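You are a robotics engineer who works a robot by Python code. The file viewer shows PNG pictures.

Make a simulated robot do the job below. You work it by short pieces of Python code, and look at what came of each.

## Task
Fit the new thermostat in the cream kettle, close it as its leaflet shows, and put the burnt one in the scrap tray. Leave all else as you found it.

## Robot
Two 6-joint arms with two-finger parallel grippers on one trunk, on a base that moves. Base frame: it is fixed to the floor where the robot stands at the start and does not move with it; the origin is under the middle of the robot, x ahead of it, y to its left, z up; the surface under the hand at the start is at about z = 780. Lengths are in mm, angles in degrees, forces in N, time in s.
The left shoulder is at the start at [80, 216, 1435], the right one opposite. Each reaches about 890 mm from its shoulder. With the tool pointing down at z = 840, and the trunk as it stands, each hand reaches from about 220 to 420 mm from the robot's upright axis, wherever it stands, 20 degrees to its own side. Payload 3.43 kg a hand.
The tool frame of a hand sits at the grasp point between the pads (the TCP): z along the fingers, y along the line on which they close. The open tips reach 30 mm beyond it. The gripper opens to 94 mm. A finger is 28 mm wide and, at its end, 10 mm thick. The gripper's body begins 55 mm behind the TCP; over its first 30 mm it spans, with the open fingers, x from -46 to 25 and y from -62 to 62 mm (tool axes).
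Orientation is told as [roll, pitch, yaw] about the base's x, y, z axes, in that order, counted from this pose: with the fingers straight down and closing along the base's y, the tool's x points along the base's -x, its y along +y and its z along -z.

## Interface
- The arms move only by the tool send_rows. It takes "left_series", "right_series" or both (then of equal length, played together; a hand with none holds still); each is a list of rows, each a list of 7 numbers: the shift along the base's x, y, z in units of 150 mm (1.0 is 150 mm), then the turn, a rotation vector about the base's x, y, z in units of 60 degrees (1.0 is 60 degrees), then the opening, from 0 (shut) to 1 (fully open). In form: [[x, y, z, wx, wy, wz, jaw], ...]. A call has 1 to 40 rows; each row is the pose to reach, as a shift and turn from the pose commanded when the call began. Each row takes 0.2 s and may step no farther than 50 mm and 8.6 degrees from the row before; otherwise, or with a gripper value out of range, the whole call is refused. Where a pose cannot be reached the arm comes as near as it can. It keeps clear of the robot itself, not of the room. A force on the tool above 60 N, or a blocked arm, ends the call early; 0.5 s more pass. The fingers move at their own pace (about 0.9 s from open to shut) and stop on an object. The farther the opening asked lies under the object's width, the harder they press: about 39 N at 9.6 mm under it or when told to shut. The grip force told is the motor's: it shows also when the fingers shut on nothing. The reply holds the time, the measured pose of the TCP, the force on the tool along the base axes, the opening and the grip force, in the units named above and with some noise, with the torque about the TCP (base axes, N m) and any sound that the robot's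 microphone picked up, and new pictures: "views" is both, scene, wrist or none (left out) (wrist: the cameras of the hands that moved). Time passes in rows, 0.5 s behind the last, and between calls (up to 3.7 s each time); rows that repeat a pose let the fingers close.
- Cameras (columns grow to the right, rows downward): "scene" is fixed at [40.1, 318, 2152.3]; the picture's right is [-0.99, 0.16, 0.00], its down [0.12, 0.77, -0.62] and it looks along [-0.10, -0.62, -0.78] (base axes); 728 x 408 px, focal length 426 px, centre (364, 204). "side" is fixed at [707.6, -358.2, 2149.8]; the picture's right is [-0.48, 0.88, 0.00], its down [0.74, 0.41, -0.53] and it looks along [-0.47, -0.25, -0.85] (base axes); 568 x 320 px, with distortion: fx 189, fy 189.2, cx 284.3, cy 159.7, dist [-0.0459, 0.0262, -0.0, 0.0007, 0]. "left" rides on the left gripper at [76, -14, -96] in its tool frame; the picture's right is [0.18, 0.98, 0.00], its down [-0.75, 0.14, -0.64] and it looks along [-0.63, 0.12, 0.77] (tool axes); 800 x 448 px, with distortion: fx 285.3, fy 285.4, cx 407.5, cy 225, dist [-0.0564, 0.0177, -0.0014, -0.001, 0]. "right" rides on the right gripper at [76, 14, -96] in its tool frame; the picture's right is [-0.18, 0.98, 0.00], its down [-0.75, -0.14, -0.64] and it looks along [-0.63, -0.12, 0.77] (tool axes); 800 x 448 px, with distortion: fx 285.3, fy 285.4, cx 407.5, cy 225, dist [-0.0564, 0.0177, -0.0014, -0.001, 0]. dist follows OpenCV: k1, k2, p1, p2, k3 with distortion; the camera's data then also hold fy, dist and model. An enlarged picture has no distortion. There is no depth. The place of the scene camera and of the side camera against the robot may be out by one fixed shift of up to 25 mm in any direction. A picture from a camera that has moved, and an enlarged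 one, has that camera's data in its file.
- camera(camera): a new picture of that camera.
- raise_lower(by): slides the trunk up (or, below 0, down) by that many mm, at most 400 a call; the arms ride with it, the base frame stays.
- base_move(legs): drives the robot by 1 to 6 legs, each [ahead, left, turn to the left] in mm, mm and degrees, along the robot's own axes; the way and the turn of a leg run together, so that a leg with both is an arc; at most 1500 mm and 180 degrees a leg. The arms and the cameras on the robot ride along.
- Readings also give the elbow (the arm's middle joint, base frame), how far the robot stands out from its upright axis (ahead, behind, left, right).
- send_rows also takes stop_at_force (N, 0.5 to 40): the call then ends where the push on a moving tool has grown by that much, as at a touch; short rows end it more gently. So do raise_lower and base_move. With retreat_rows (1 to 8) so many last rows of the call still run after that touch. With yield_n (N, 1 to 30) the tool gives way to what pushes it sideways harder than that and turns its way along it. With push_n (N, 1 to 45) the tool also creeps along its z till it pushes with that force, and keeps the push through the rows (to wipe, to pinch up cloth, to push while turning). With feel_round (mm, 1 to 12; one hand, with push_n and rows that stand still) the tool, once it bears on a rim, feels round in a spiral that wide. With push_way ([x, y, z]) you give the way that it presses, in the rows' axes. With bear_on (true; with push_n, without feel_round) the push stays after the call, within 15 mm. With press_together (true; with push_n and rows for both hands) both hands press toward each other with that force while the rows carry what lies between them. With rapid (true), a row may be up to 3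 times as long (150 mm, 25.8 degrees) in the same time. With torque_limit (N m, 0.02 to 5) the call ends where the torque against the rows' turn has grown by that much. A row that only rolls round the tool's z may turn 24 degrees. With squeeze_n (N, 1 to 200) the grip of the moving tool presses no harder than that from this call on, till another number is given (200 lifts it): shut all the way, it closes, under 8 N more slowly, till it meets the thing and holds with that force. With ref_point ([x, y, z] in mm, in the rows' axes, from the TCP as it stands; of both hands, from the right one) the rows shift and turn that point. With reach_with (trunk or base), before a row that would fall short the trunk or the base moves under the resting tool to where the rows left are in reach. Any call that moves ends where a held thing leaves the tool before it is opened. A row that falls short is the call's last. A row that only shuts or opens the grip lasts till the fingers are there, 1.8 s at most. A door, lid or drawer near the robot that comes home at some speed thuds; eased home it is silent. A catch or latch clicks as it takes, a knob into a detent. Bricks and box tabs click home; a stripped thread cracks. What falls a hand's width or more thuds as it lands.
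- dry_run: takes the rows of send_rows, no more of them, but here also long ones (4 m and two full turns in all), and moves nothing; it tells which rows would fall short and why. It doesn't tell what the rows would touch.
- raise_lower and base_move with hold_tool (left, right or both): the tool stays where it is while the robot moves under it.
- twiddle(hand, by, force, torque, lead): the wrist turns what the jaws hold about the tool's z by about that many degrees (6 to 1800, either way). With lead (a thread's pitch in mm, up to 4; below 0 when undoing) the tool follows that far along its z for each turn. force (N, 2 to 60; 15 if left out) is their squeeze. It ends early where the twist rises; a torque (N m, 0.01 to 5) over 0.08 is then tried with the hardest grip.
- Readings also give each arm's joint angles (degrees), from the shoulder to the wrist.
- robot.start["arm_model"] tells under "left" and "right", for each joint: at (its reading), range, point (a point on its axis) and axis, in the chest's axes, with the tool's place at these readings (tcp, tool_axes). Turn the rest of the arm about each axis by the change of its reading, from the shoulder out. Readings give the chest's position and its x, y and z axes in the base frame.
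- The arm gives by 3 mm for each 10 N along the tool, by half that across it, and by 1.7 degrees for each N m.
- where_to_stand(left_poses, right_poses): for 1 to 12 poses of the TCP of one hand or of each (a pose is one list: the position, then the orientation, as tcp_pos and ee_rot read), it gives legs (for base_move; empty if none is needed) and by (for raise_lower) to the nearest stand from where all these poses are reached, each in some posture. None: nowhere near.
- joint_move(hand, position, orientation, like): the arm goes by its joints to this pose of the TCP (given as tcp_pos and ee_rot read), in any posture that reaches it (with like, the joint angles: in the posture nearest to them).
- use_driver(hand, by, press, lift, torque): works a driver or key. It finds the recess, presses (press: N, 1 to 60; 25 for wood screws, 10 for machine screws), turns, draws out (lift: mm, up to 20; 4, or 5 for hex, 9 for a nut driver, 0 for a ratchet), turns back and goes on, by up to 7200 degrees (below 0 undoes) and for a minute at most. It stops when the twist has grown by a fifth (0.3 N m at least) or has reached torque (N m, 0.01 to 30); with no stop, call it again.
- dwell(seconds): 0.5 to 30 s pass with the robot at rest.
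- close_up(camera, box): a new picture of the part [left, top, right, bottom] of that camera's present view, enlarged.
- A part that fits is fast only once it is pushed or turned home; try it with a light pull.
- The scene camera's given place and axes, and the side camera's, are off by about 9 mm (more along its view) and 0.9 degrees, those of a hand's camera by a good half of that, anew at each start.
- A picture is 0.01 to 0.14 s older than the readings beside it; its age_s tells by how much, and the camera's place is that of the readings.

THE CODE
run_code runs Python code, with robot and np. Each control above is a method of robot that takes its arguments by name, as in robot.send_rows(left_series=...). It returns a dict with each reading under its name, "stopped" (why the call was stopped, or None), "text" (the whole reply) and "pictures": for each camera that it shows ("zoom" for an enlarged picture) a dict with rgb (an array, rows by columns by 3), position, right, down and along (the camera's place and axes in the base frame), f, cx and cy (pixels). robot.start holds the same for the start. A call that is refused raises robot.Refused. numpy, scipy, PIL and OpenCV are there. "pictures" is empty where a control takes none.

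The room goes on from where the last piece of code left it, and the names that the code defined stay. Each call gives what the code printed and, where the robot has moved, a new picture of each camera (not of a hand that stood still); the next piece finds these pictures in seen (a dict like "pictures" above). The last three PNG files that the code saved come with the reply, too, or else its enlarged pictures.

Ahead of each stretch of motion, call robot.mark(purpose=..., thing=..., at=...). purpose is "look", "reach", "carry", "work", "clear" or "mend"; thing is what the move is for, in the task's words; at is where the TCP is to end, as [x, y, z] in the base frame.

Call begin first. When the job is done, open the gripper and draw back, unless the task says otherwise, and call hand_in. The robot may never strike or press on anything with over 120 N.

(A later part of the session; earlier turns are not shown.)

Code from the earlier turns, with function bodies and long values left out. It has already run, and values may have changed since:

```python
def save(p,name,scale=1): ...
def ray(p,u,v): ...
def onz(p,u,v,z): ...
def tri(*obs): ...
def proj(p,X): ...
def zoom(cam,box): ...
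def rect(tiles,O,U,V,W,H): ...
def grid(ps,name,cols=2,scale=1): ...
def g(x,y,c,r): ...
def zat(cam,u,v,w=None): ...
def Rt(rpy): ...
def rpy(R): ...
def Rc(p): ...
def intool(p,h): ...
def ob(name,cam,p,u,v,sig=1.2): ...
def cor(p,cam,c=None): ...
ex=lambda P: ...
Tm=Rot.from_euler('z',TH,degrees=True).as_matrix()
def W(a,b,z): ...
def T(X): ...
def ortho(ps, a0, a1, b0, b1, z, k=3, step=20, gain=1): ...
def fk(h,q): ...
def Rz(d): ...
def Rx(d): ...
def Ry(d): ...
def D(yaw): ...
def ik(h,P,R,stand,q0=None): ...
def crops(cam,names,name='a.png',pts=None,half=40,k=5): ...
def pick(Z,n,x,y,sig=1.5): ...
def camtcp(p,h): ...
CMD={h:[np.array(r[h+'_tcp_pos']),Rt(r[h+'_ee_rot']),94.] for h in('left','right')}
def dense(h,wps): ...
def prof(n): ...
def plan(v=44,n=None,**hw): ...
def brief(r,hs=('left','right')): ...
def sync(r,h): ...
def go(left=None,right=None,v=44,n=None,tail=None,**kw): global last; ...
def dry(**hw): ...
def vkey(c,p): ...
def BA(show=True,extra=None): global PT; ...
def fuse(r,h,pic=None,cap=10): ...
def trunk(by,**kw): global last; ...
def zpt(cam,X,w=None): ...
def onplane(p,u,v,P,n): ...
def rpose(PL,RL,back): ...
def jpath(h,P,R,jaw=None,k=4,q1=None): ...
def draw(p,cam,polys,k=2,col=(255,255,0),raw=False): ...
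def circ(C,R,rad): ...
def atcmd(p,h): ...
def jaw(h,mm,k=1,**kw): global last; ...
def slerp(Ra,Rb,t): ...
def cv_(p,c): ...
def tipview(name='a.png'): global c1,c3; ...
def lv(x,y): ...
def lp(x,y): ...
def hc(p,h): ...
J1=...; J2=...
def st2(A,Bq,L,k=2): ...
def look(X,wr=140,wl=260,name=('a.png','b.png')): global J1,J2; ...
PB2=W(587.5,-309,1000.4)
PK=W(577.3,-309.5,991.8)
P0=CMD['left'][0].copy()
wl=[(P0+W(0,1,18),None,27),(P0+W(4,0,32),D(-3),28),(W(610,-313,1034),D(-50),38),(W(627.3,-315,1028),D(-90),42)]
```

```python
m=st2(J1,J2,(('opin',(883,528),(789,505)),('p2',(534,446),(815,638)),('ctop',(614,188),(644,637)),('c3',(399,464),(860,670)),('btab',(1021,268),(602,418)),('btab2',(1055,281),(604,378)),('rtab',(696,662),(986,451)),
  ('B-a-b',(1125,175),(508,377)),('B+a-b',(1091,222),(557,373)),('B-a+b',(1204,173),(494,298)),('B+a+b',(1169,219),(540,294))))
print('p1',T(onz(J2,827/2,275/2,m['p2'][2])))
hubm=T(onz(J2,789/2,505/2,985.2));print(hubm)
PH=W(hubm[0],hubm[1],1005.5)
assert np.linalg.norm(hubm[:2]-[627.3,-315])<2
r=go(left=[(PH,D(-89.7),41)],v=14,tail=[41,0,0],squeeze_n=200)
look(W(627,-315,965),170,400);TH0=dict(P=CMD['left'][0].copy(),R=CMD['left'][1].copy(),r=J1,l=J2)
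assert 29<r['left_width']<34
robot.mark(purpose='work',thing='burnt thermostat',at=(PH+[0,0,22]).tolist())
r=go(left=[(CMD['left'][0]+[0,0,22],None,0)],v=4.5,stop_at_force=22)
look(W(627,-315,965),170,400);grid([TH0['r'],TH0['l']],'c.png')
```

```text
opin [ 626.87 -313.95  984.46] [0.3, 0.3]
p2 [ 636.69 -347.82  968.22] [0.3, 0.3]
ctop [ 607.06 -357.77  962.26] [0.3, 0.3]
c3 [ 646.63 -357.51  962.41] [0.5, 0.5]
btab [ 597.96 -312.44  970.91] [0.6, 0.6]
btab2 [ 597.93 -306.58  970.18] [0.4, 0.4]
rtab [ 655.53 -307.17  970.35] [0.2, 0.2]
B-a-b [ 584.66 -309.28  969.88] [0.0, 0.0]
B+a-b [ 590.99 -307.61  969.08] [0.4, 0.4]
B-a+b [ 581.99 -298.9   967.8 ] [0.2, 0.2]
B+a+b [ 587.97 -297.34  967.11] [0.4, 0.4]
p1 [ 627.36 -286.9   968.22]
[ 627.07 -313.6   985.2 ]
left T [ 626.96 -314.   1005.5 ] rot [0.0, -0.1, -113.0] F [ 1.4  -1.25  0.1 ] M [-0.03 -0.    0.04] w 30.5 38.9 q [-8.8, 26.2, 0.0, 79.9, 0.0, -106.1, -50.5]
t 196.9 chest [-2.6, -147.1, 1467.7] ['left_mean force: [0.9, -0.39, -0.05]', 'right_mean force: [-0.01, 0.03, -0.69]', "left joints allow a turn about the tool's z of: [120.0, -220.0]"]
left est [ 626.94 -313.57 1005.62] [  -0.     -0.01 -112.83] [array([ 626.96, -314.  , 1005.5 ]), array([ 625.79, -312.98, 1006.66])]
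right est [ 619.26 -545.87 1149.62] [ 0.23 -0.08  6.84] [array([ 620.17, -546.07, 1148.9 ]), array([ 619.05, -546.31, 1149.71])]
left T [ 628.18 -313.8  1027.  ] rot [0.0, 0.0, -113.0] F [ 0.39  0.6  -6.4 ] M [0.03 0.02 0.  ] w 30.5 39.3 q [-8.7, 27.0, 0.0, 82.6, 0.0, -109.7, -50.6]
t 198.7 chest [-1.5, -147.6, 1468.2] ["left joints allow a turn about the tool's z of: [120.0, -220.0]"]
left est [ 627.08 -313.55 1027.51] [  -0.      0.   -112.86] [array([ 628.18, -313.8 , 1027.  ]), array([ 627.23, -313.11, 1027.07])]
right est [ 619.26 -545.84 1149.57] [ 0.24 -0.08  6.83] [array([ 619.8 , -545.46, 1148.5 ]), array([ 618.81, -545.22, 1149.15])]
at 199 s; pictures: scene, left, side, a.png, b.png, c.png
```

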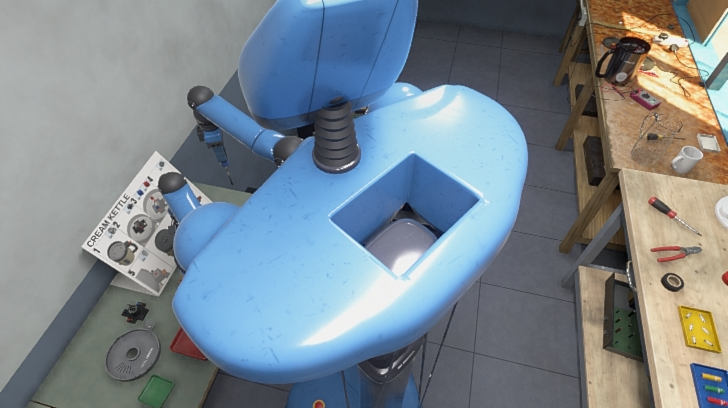

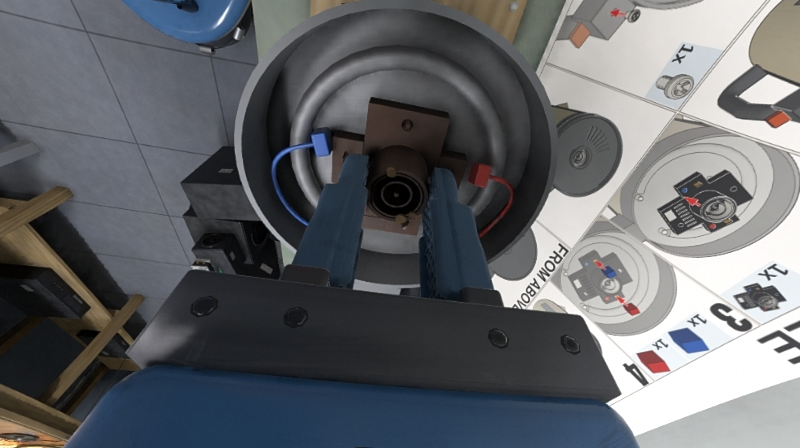

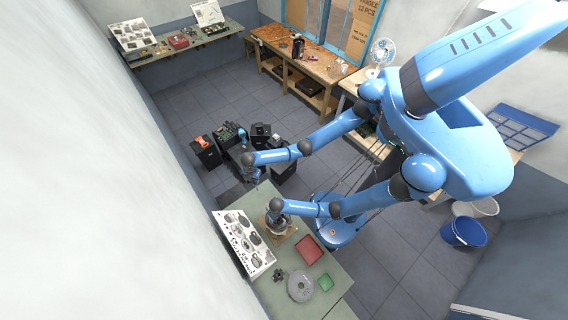

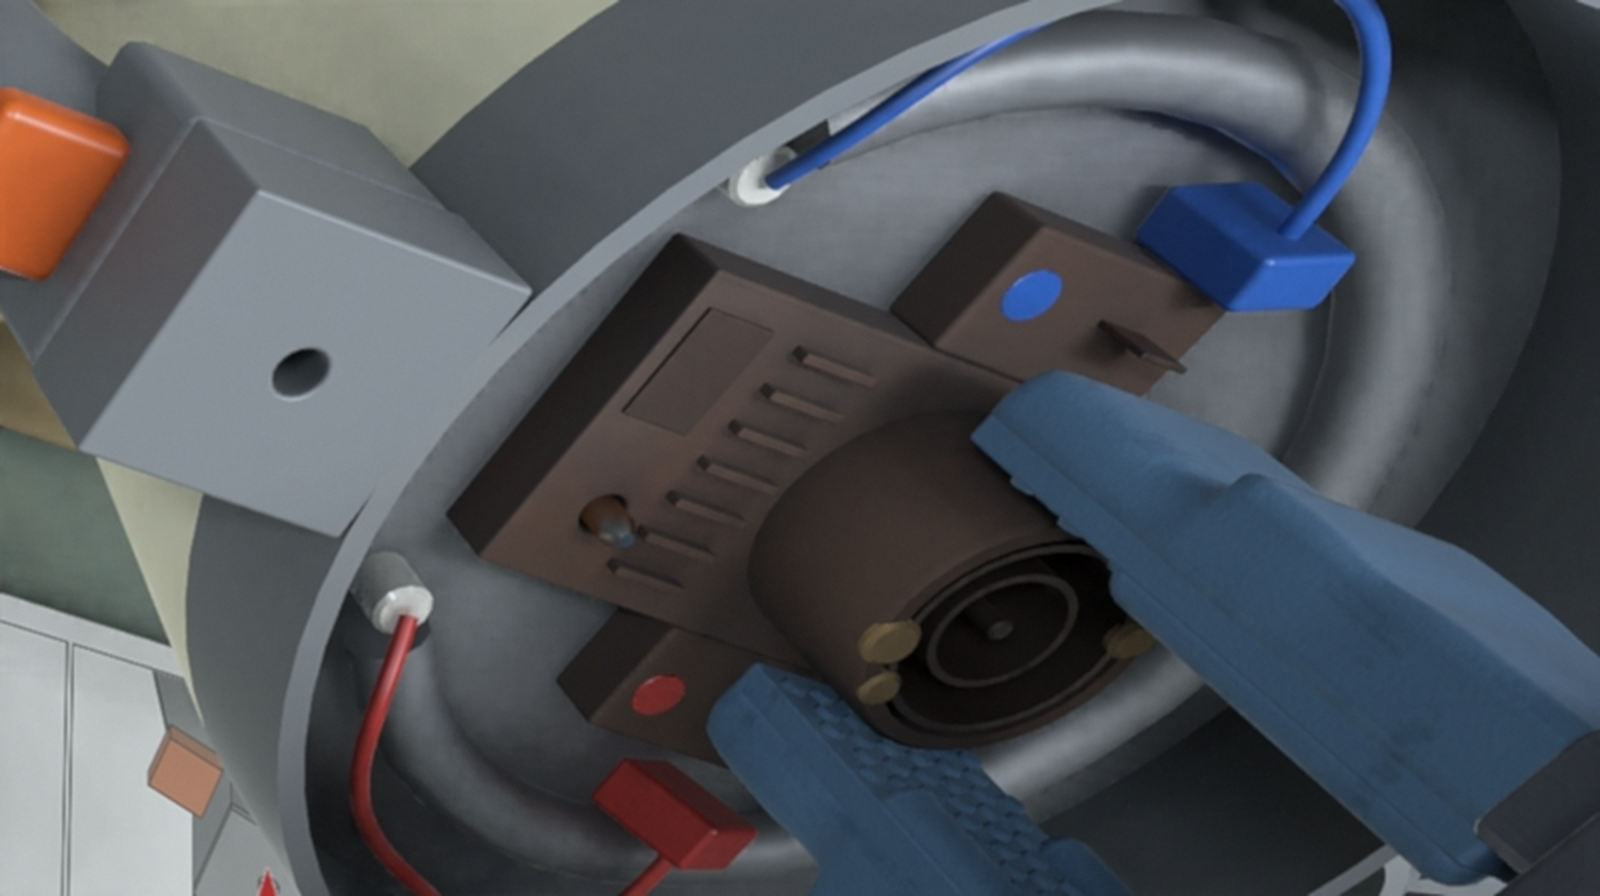

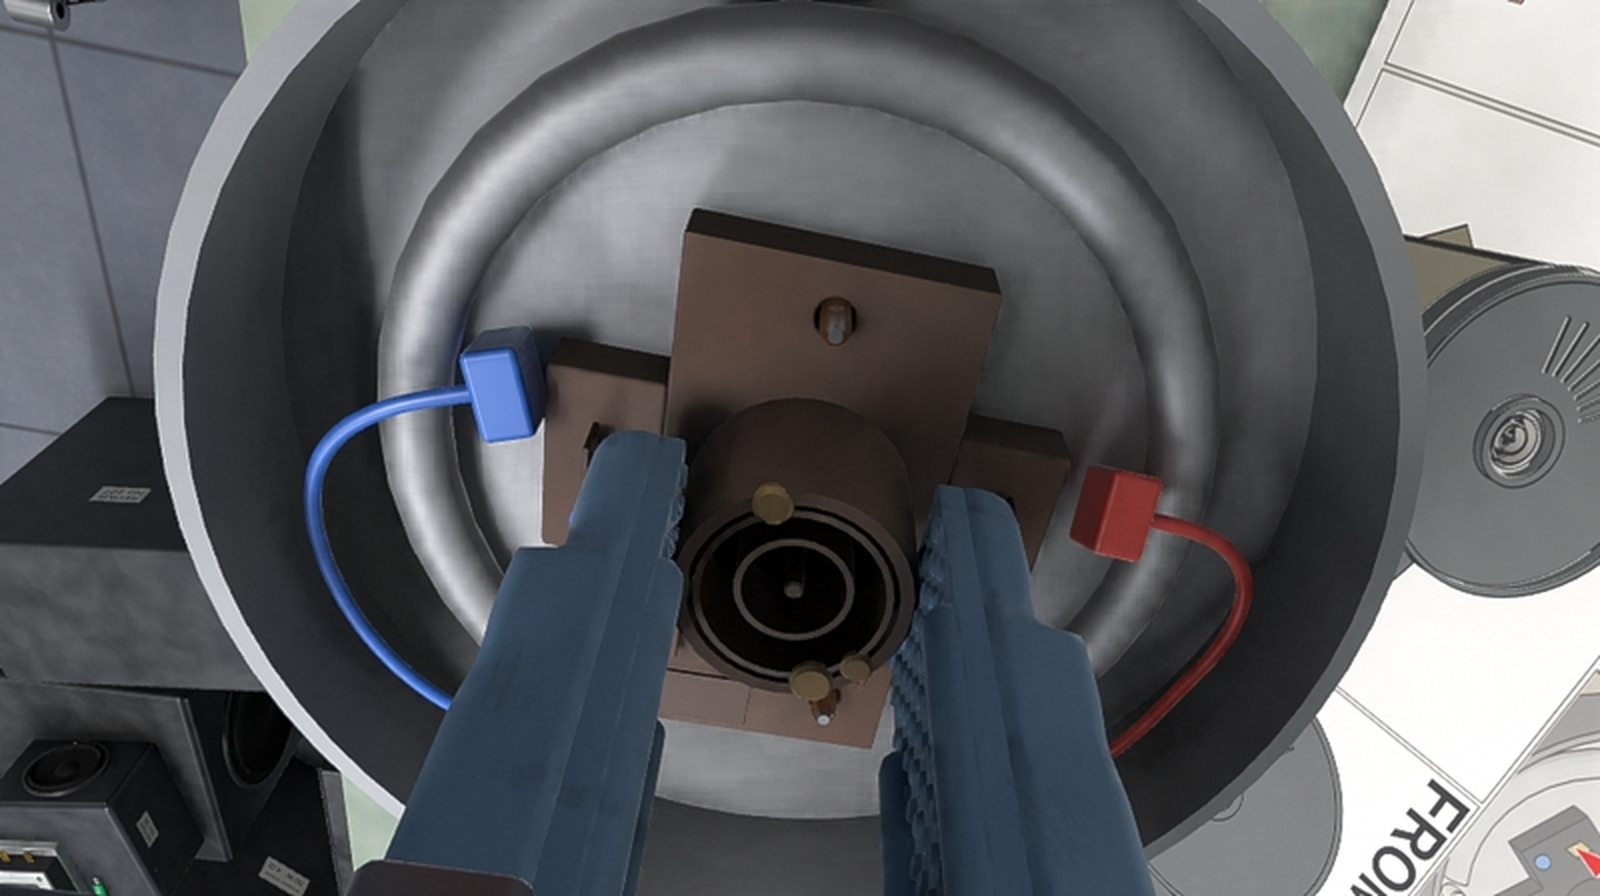

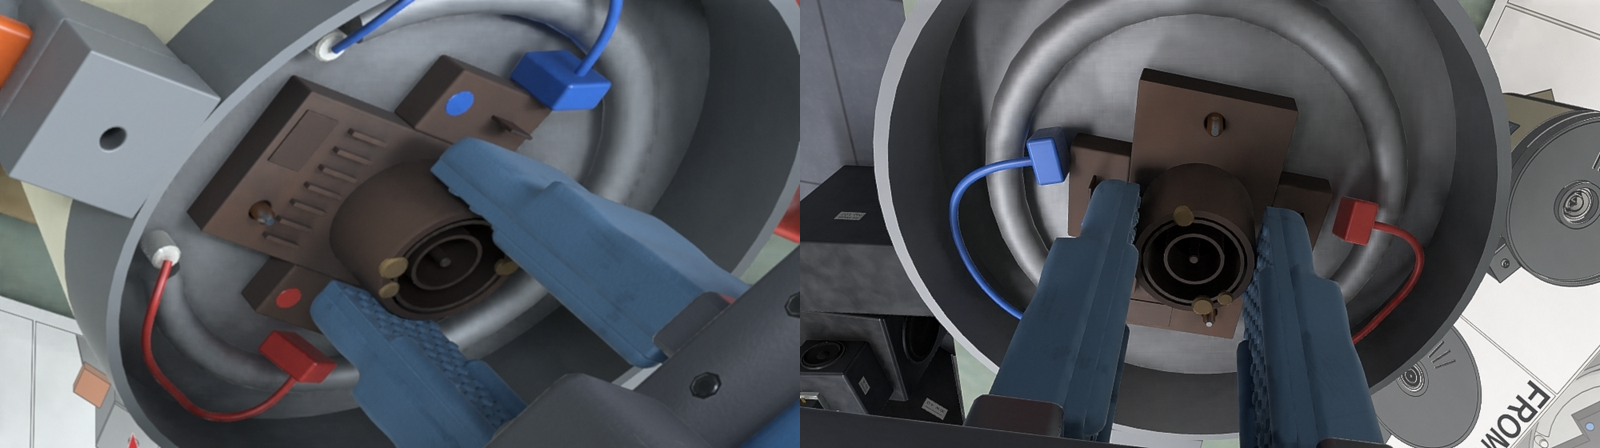

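```python
robot.mark(purpose='mend',thing='cream kettle',at=TH0['P'].tolist())
r=go(left=[(CMD['left'][0]-[0,0,22],None,0)],v=5)
fuse(r,'left')
TIP=np.array([-1.3,4.2,175.6])
RH=Tm@Rx(18)@Tm.T@D(5);print(T(RH[:,2]))
tipH=W(628,-415,992)
wr=[(W(622,-510,994)-slerp(CMD['right'][1],RH,.35)@TIP,slerp(CMD['right'][1],RH,.35),0),(W(627,-440,1000)-slerp(CMD['right'][1],RH,.85)@TIP,slerp(CMD['right'][1],RH,.85),0),(tipH-RH@TIP,RH,0)]
t=robot.dry_run(**plan(right=wr+[(tipH-RH@TIP-[0,0,14],RH,0)]))['text'];print(t)
if t.startswith('every'):
    robot.mark(purpose='reach',thing='cream kettle (hold it down)',at=wr[-1][0].tolist())
    r=go(right=wr,v=30)
    look(W(628,-400,985),170,200);save(zpt('side',W(628,-420,1100)),'c.png',2)
```

```text
left T [ 627.89 -313.38 1004.9 ] rot [-0.1, 0.2, -113.0] F [-0.13  0.05 -5.3 ] M [0.01 0.   0.04] w 30.5 38.7 q [-8.8, 26.3, 0.0, 79.9, -0.1, -106.3, -50.6]
t 200.2 chest [-1.5, -147.4, 1468.2] ["left joints allow a turn about the tool's z of: [120.0, -220.0]"]
left est [ 627.16 -313.53 1005.45] [  -0.01    0.02 -112.87] [array([ 627.89, -313.38, 1004.9 ])]
[-0.    0.31 -0.95]
every row is in reach
right T [ 628.73 -474.14 1158.5 ] rot [17.9, -1.3, -18.1] F [ 0.14  0.17 -0.5 ] M [0.01 0.01 0.03] w 29.7 39.2 q [-14.8, 56.7, 0.0, 49.8, 18.4, -110.6, -15.1]
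t 202.7 chest [-1.6, -147.1, 1468.2] ["right joints allow a turn about the tool's z of: [180.0, -150.0]"]
left est [ 627.19 -313.42 1005.4 ] [  -0.03    0.04 -112.9 ] [array([ 627.99, -313.34, 1004.8 ]), array([ 626.7 , -312.62, 1005.58])]
right est [ 627.08 -473.37 1157.74] [ 17.93  -1.53 -18.33] [array([ 628.73, -474.14, 1158.5 ]), array([ 625.81, -473.18, 1158.77])]
at 203 s; pictures: scene, right, left, side, a.png, b.png, c.png
```

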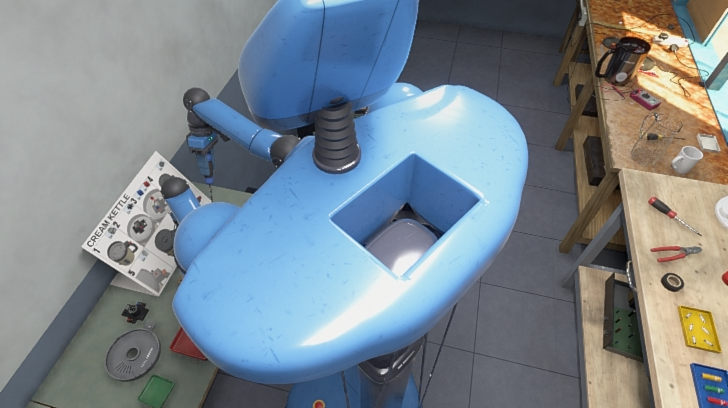

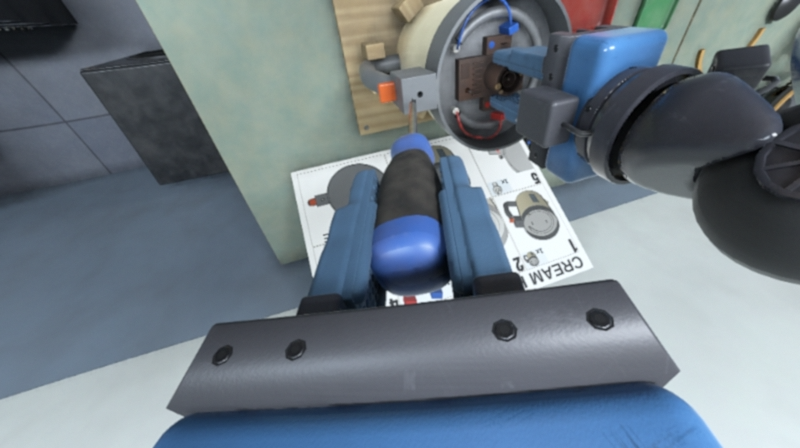

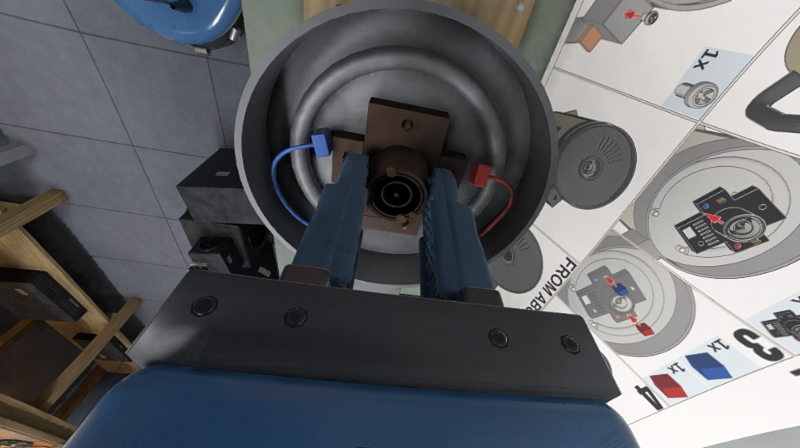

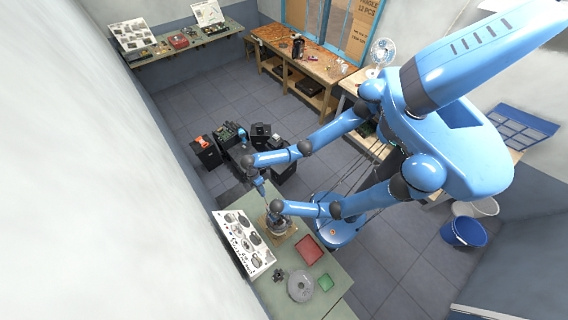

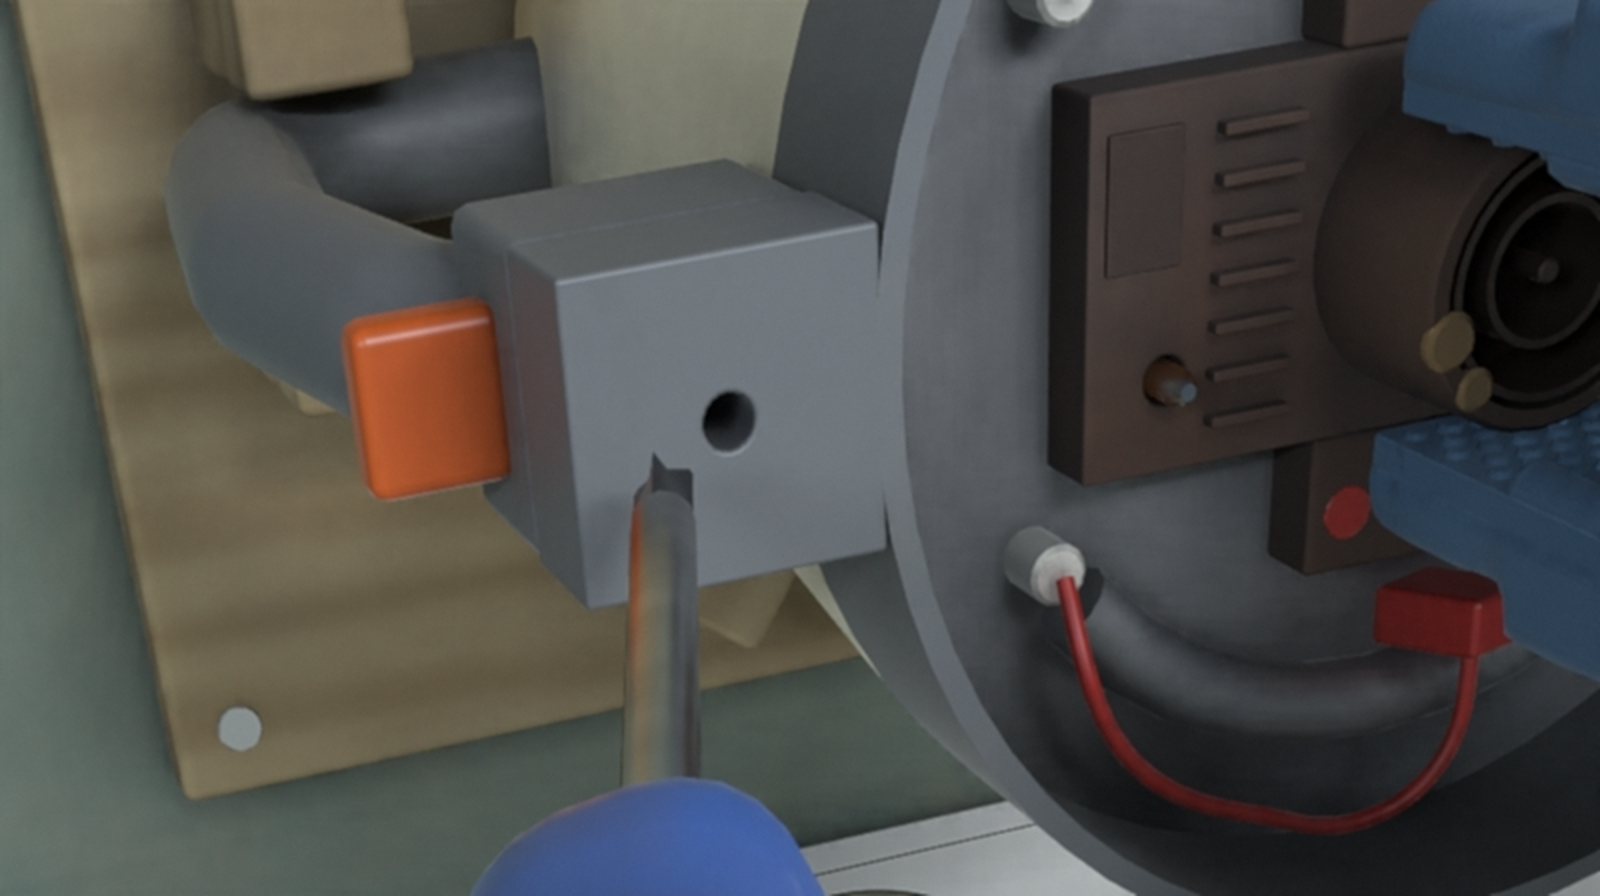

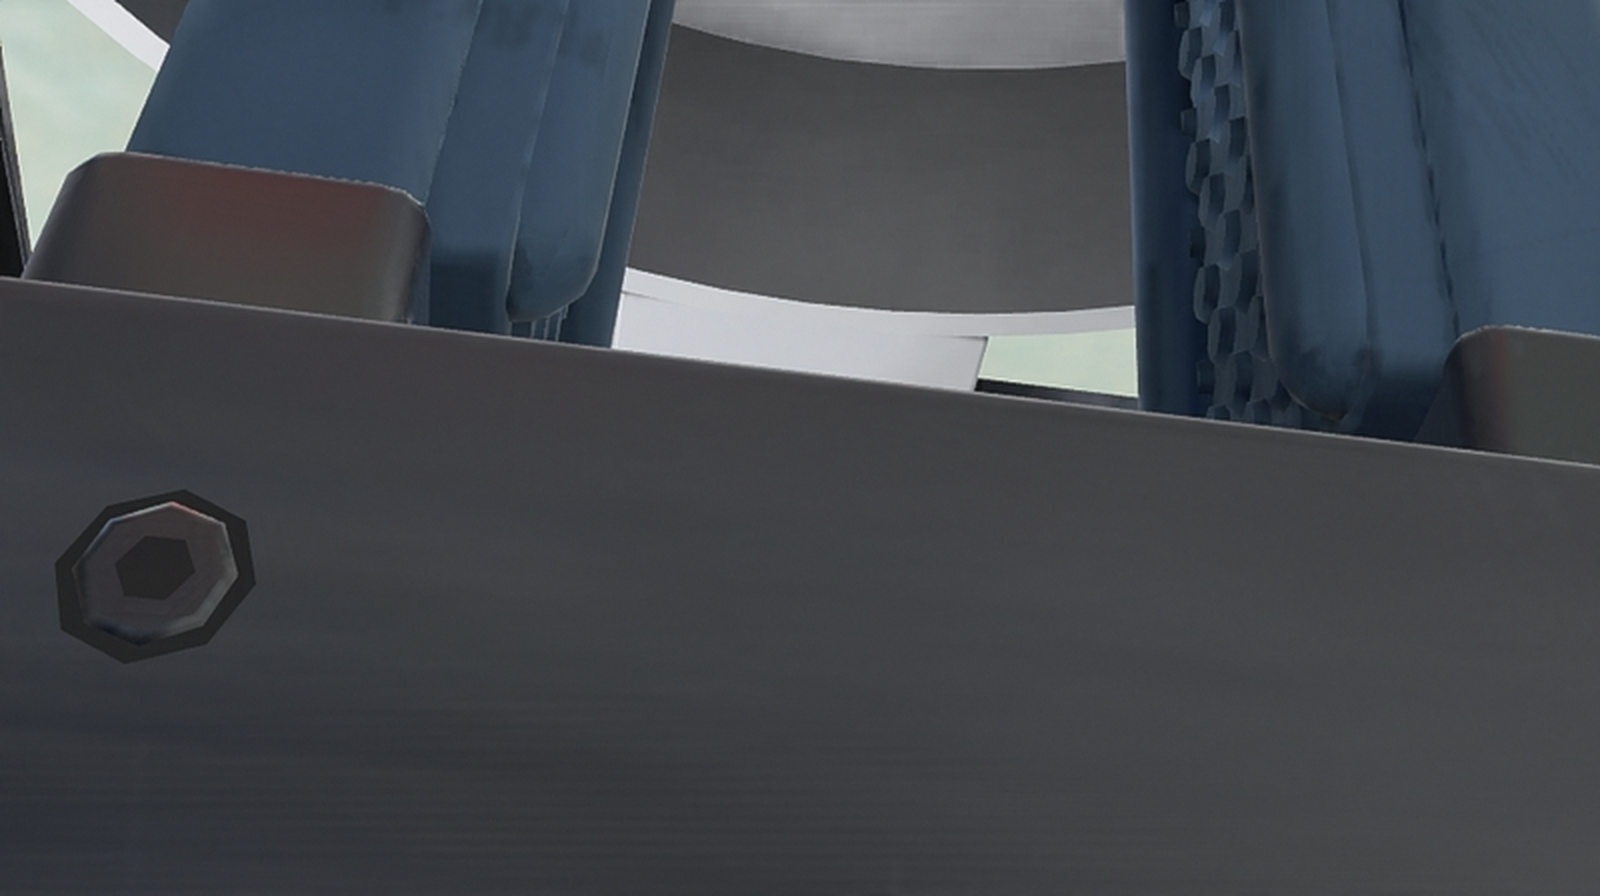

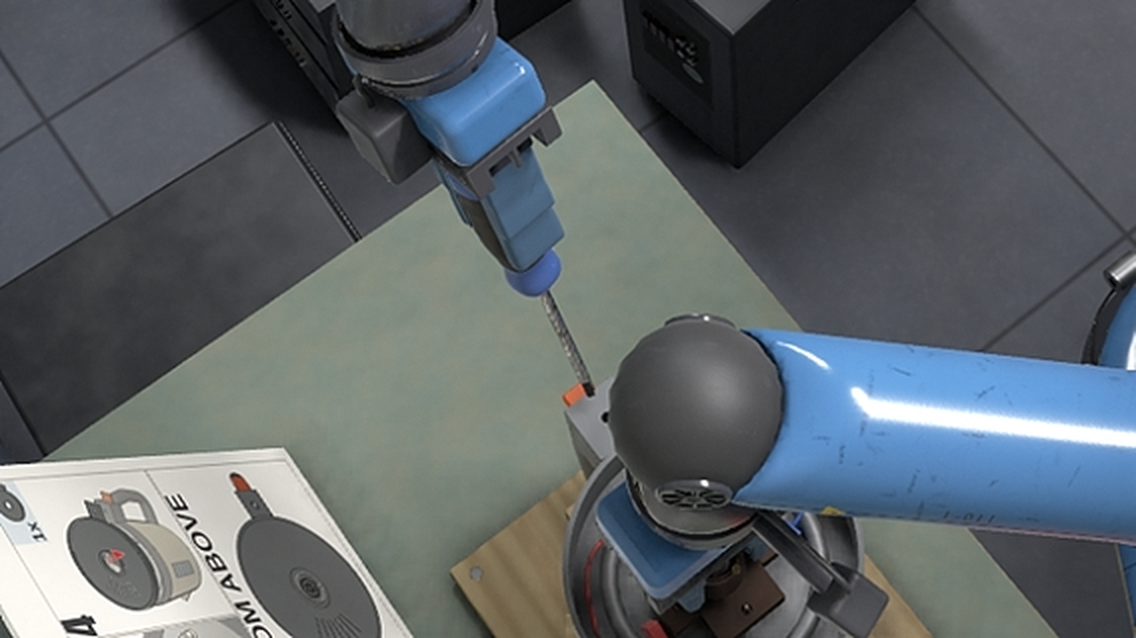

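```python
P0=CMD['right'][0].copy()
robot.mark(purpose='work',thing='cream kettle (hold it down)',at=(P0+W(0,3,-12)).tolist())
r=go(right=[(P0+W(0,3,-6),None,0),(P0+W(0,3,-12.3),None,0)],v=3,tail=[None,None])
brief(r,['left'])
look(W(628,-380,985),170,400)
```

```text
right T [ 627.86 -471.58 1147.8 ] rot [18.2, -1.5, -18.1] F [ 0.47 -0.34  2.9 ] M [ 0.13  0.   -0.01] w 29.7 39.0 q [-14.9, 56.0, 0.0, 49.2, 18.5, -109.3, -15.4]
t 204.6 chest [-1.8, -147.5, 1467.5] ['left_mean force: [0.97, -0.14, -4.08]', 'right_mean force: [-0.18, -0.69, 3.06]', "right joints allow a turn about the tool's z of: [180.0, -150.0]"]
left T [ 627.8  -313.42 1004.9 ] rot [-0.1, 0.1, -112.9] F [ 1.41  0.27 -4.  ] M [ 0.04 -0.02  0.06] w 30.5 39.0 q [-8.7, 26.3, 0.0, 79.8, -0.1, -106.2, -50.5]
t 204.6 chest [-1.8, -147.5, 1467.5] ['left_mean force: [0.97, -0.14, -4.08]', 'right_mean force: [-0.18, -0.69, 3.06]', "right joints allow a turn about the tool's z of: [180.0, -150.0]"]
left est [ 627.17 -313.35 1005.37] [  -0.04    0.05 -112.9 ] [array([ 627.8 , -313.42, 1004.9 ]), array([ 626.49, -312.73, 1005.56])]
right est [ 627.11 -470.42 1145.55] [ 17.95  -1.53 -18.31] [array([ 627.86, -471.58, 1147.8 ]), array([ 627.26, -470.86, 1146.72])]
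at 205 s; pictures: scene, right, side, a.png, b.png
```

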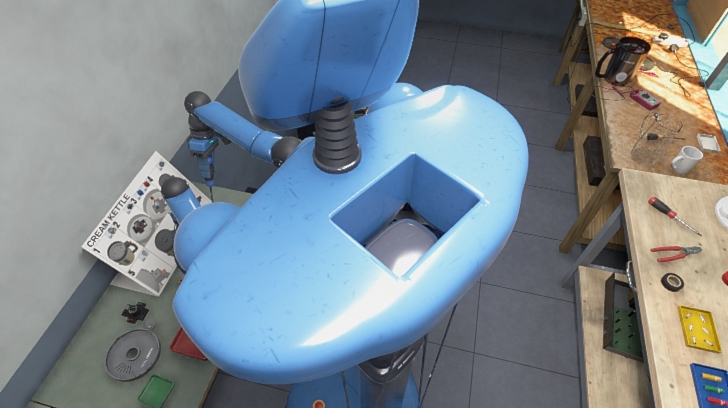

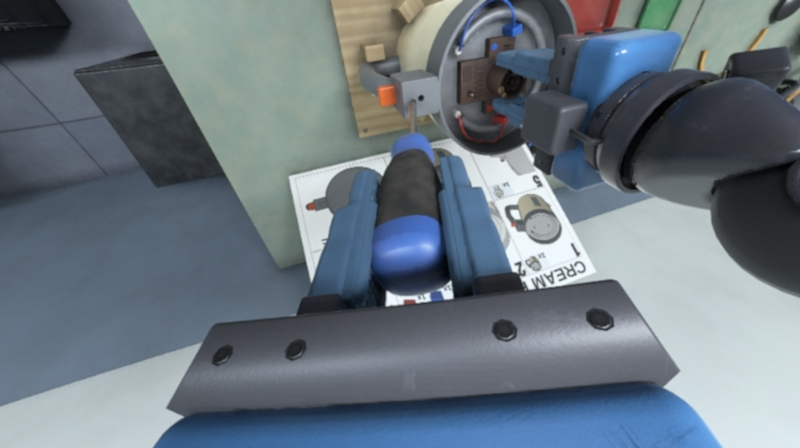

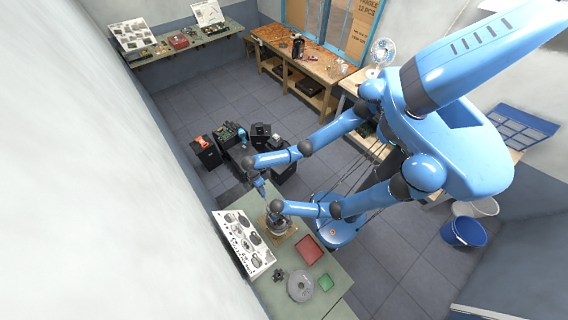

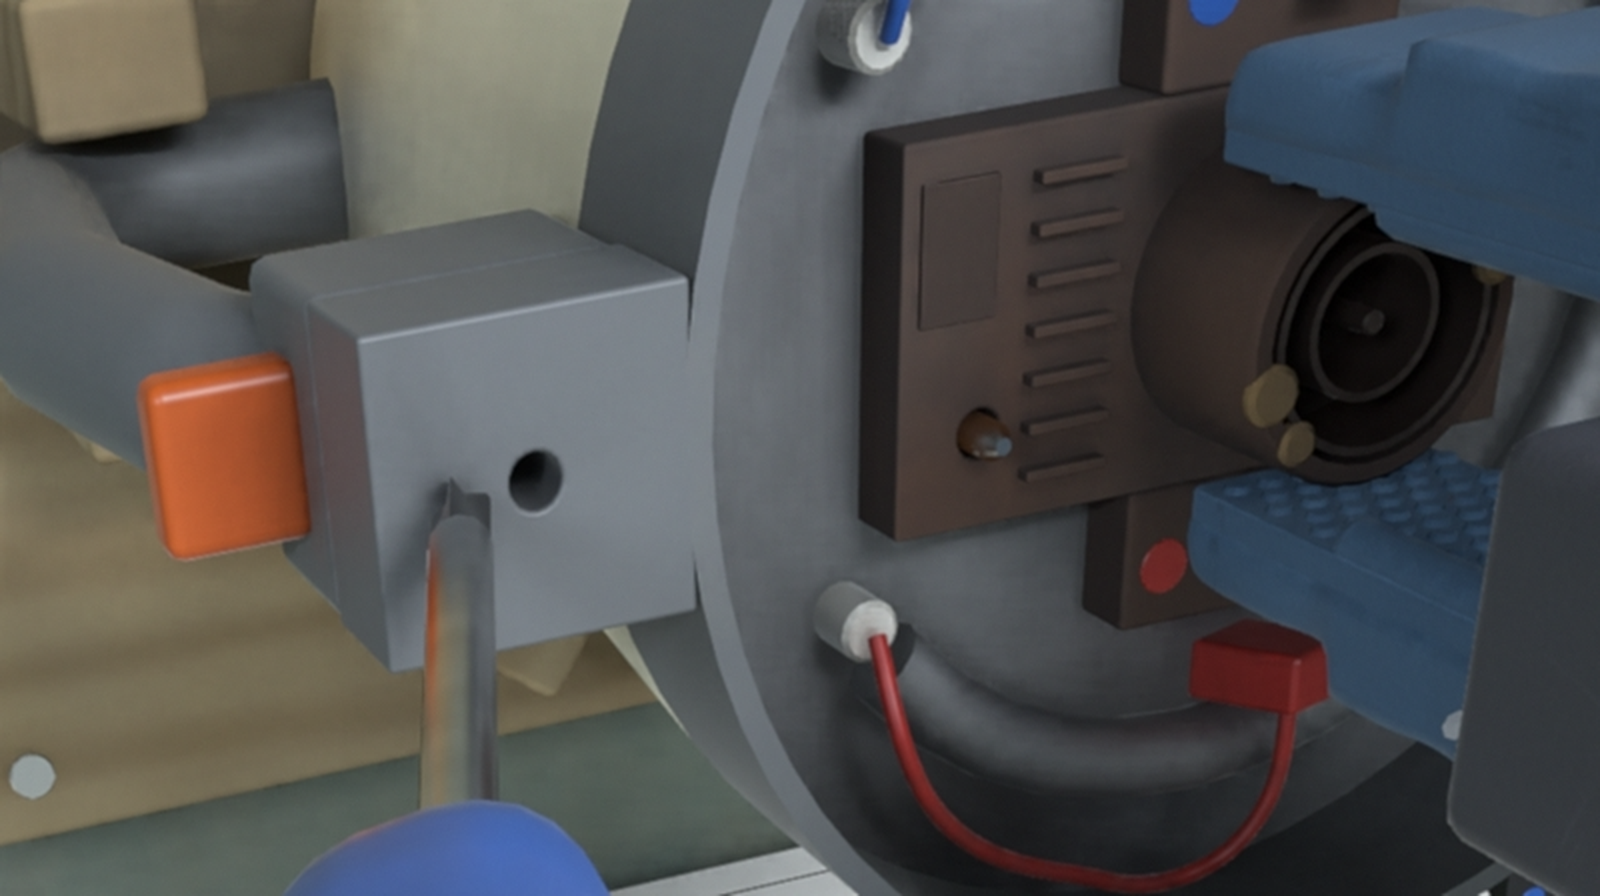

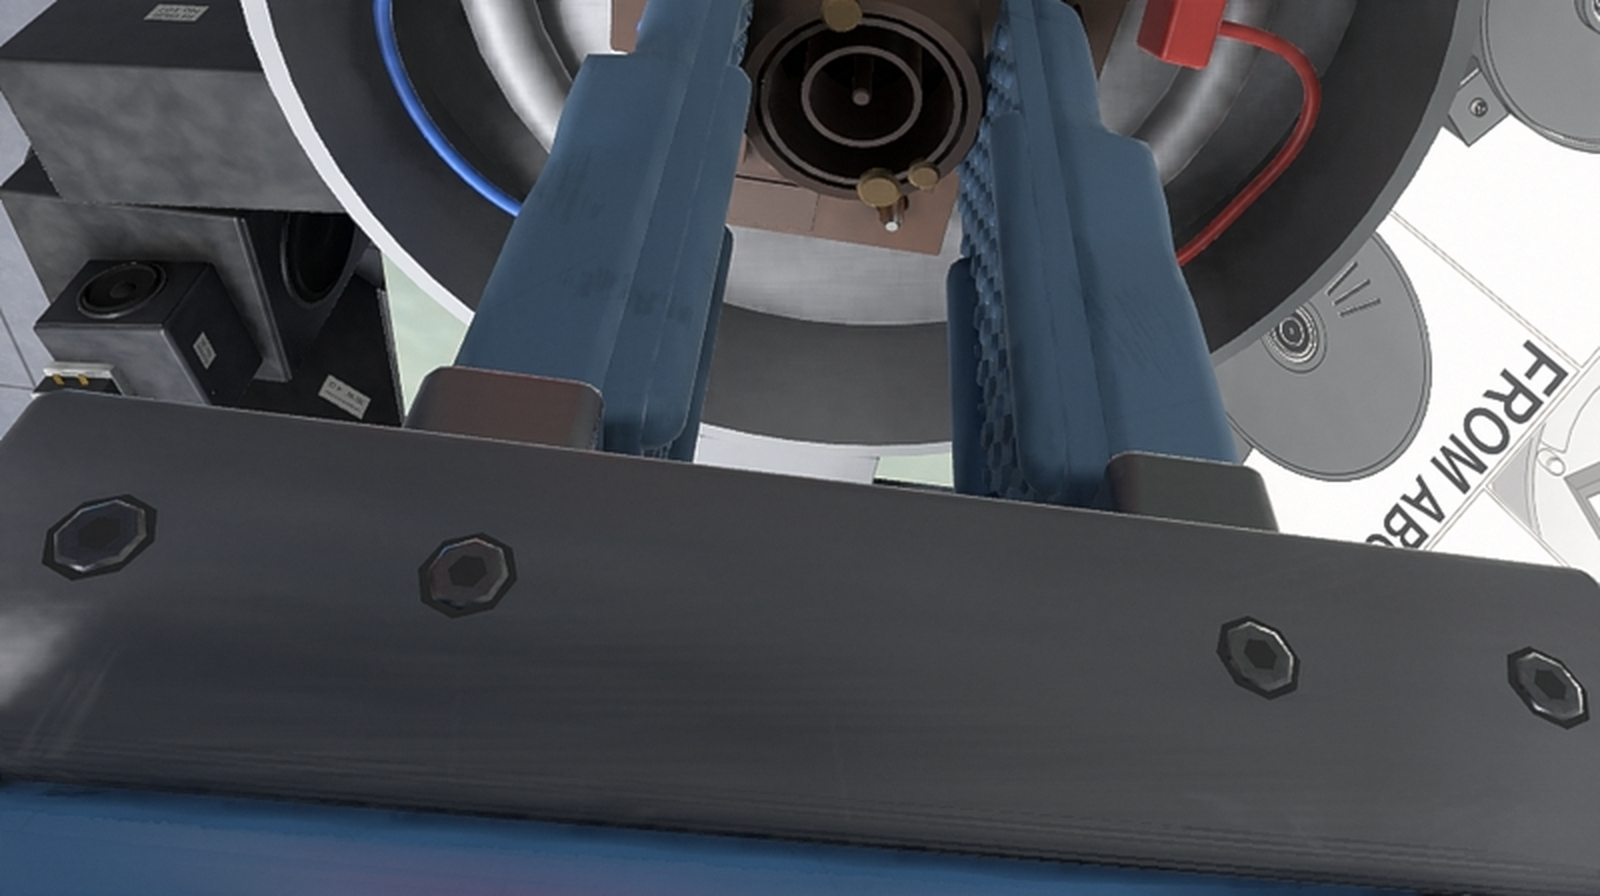

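```python
robot.mark(purpose='work',thing='burnt thermostat',at=(CMD['left'][0]+[0,0,9]).tolist())
r=go(left=[(CMD['left'][0]+[0,0,9],None,0)],v=1.5,stop_at_force=14,tail=[None,None]);brief(r,['right'])
look(W(628,-335,975),200,400)
```

```text
left T [ 626.92 -313.9  1016.8 ] rot [-0.1, 0.1, -113.1] F [ 0.66 -0.26 -1.3 ] M [ 0.02 -0.02  0.03] w 30.5 39.0 q [-8.6, 26.6, 0.0, 81.3, 0.0, -108.0, -50.7]
t 207.0 chest [-2.2, -147.0, 1467.5] ['left_mean force: [-0.27, 0.38, -1.32]', 'right_mean force: [0.38, -0.68, 2.57]', "left joints allow a turn about the tool's z of: [120.0, -220.0]", 'heard: pop']
right T [ 627.48 -471.2  1147.8 ] rot [18.2, -1.7, -18.3] F [0.33 0.25 3.1 ] M [ 0.21 -0.09  0.01] w 29.7 38.8 q [-14.9, 55.9, 0.0, 49.3, 18.7, -109.3, -15.4]
t 207.0 chest [-2.2, -147.0, 1467.5] ['left_mean force: [-0.27, 0.38, -1.32]', 'right_mean force: [0.38, -0.68, 2.57]', "left joints allow a turn about the tool's z of: [120.0, -220.0]", 'heard: pop']
left est [ 627.05 -313.25 1014.82] [  -0.04    0.06 -112.93] [array([ 626.92, -313.9 , 1016.8 ]), array([ 626.18, -311.82, 1016.67])]
right est [ 627.08 -470.44 1145.69] [ 17.96  -1.53 -18.3 ] [array([ 627.48, -471.2 , 1147.8 ]), array([ 625.55, -470.29, 1148.03])]
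at 207 s; pictures: scene, left, side, a.png, b.png
```

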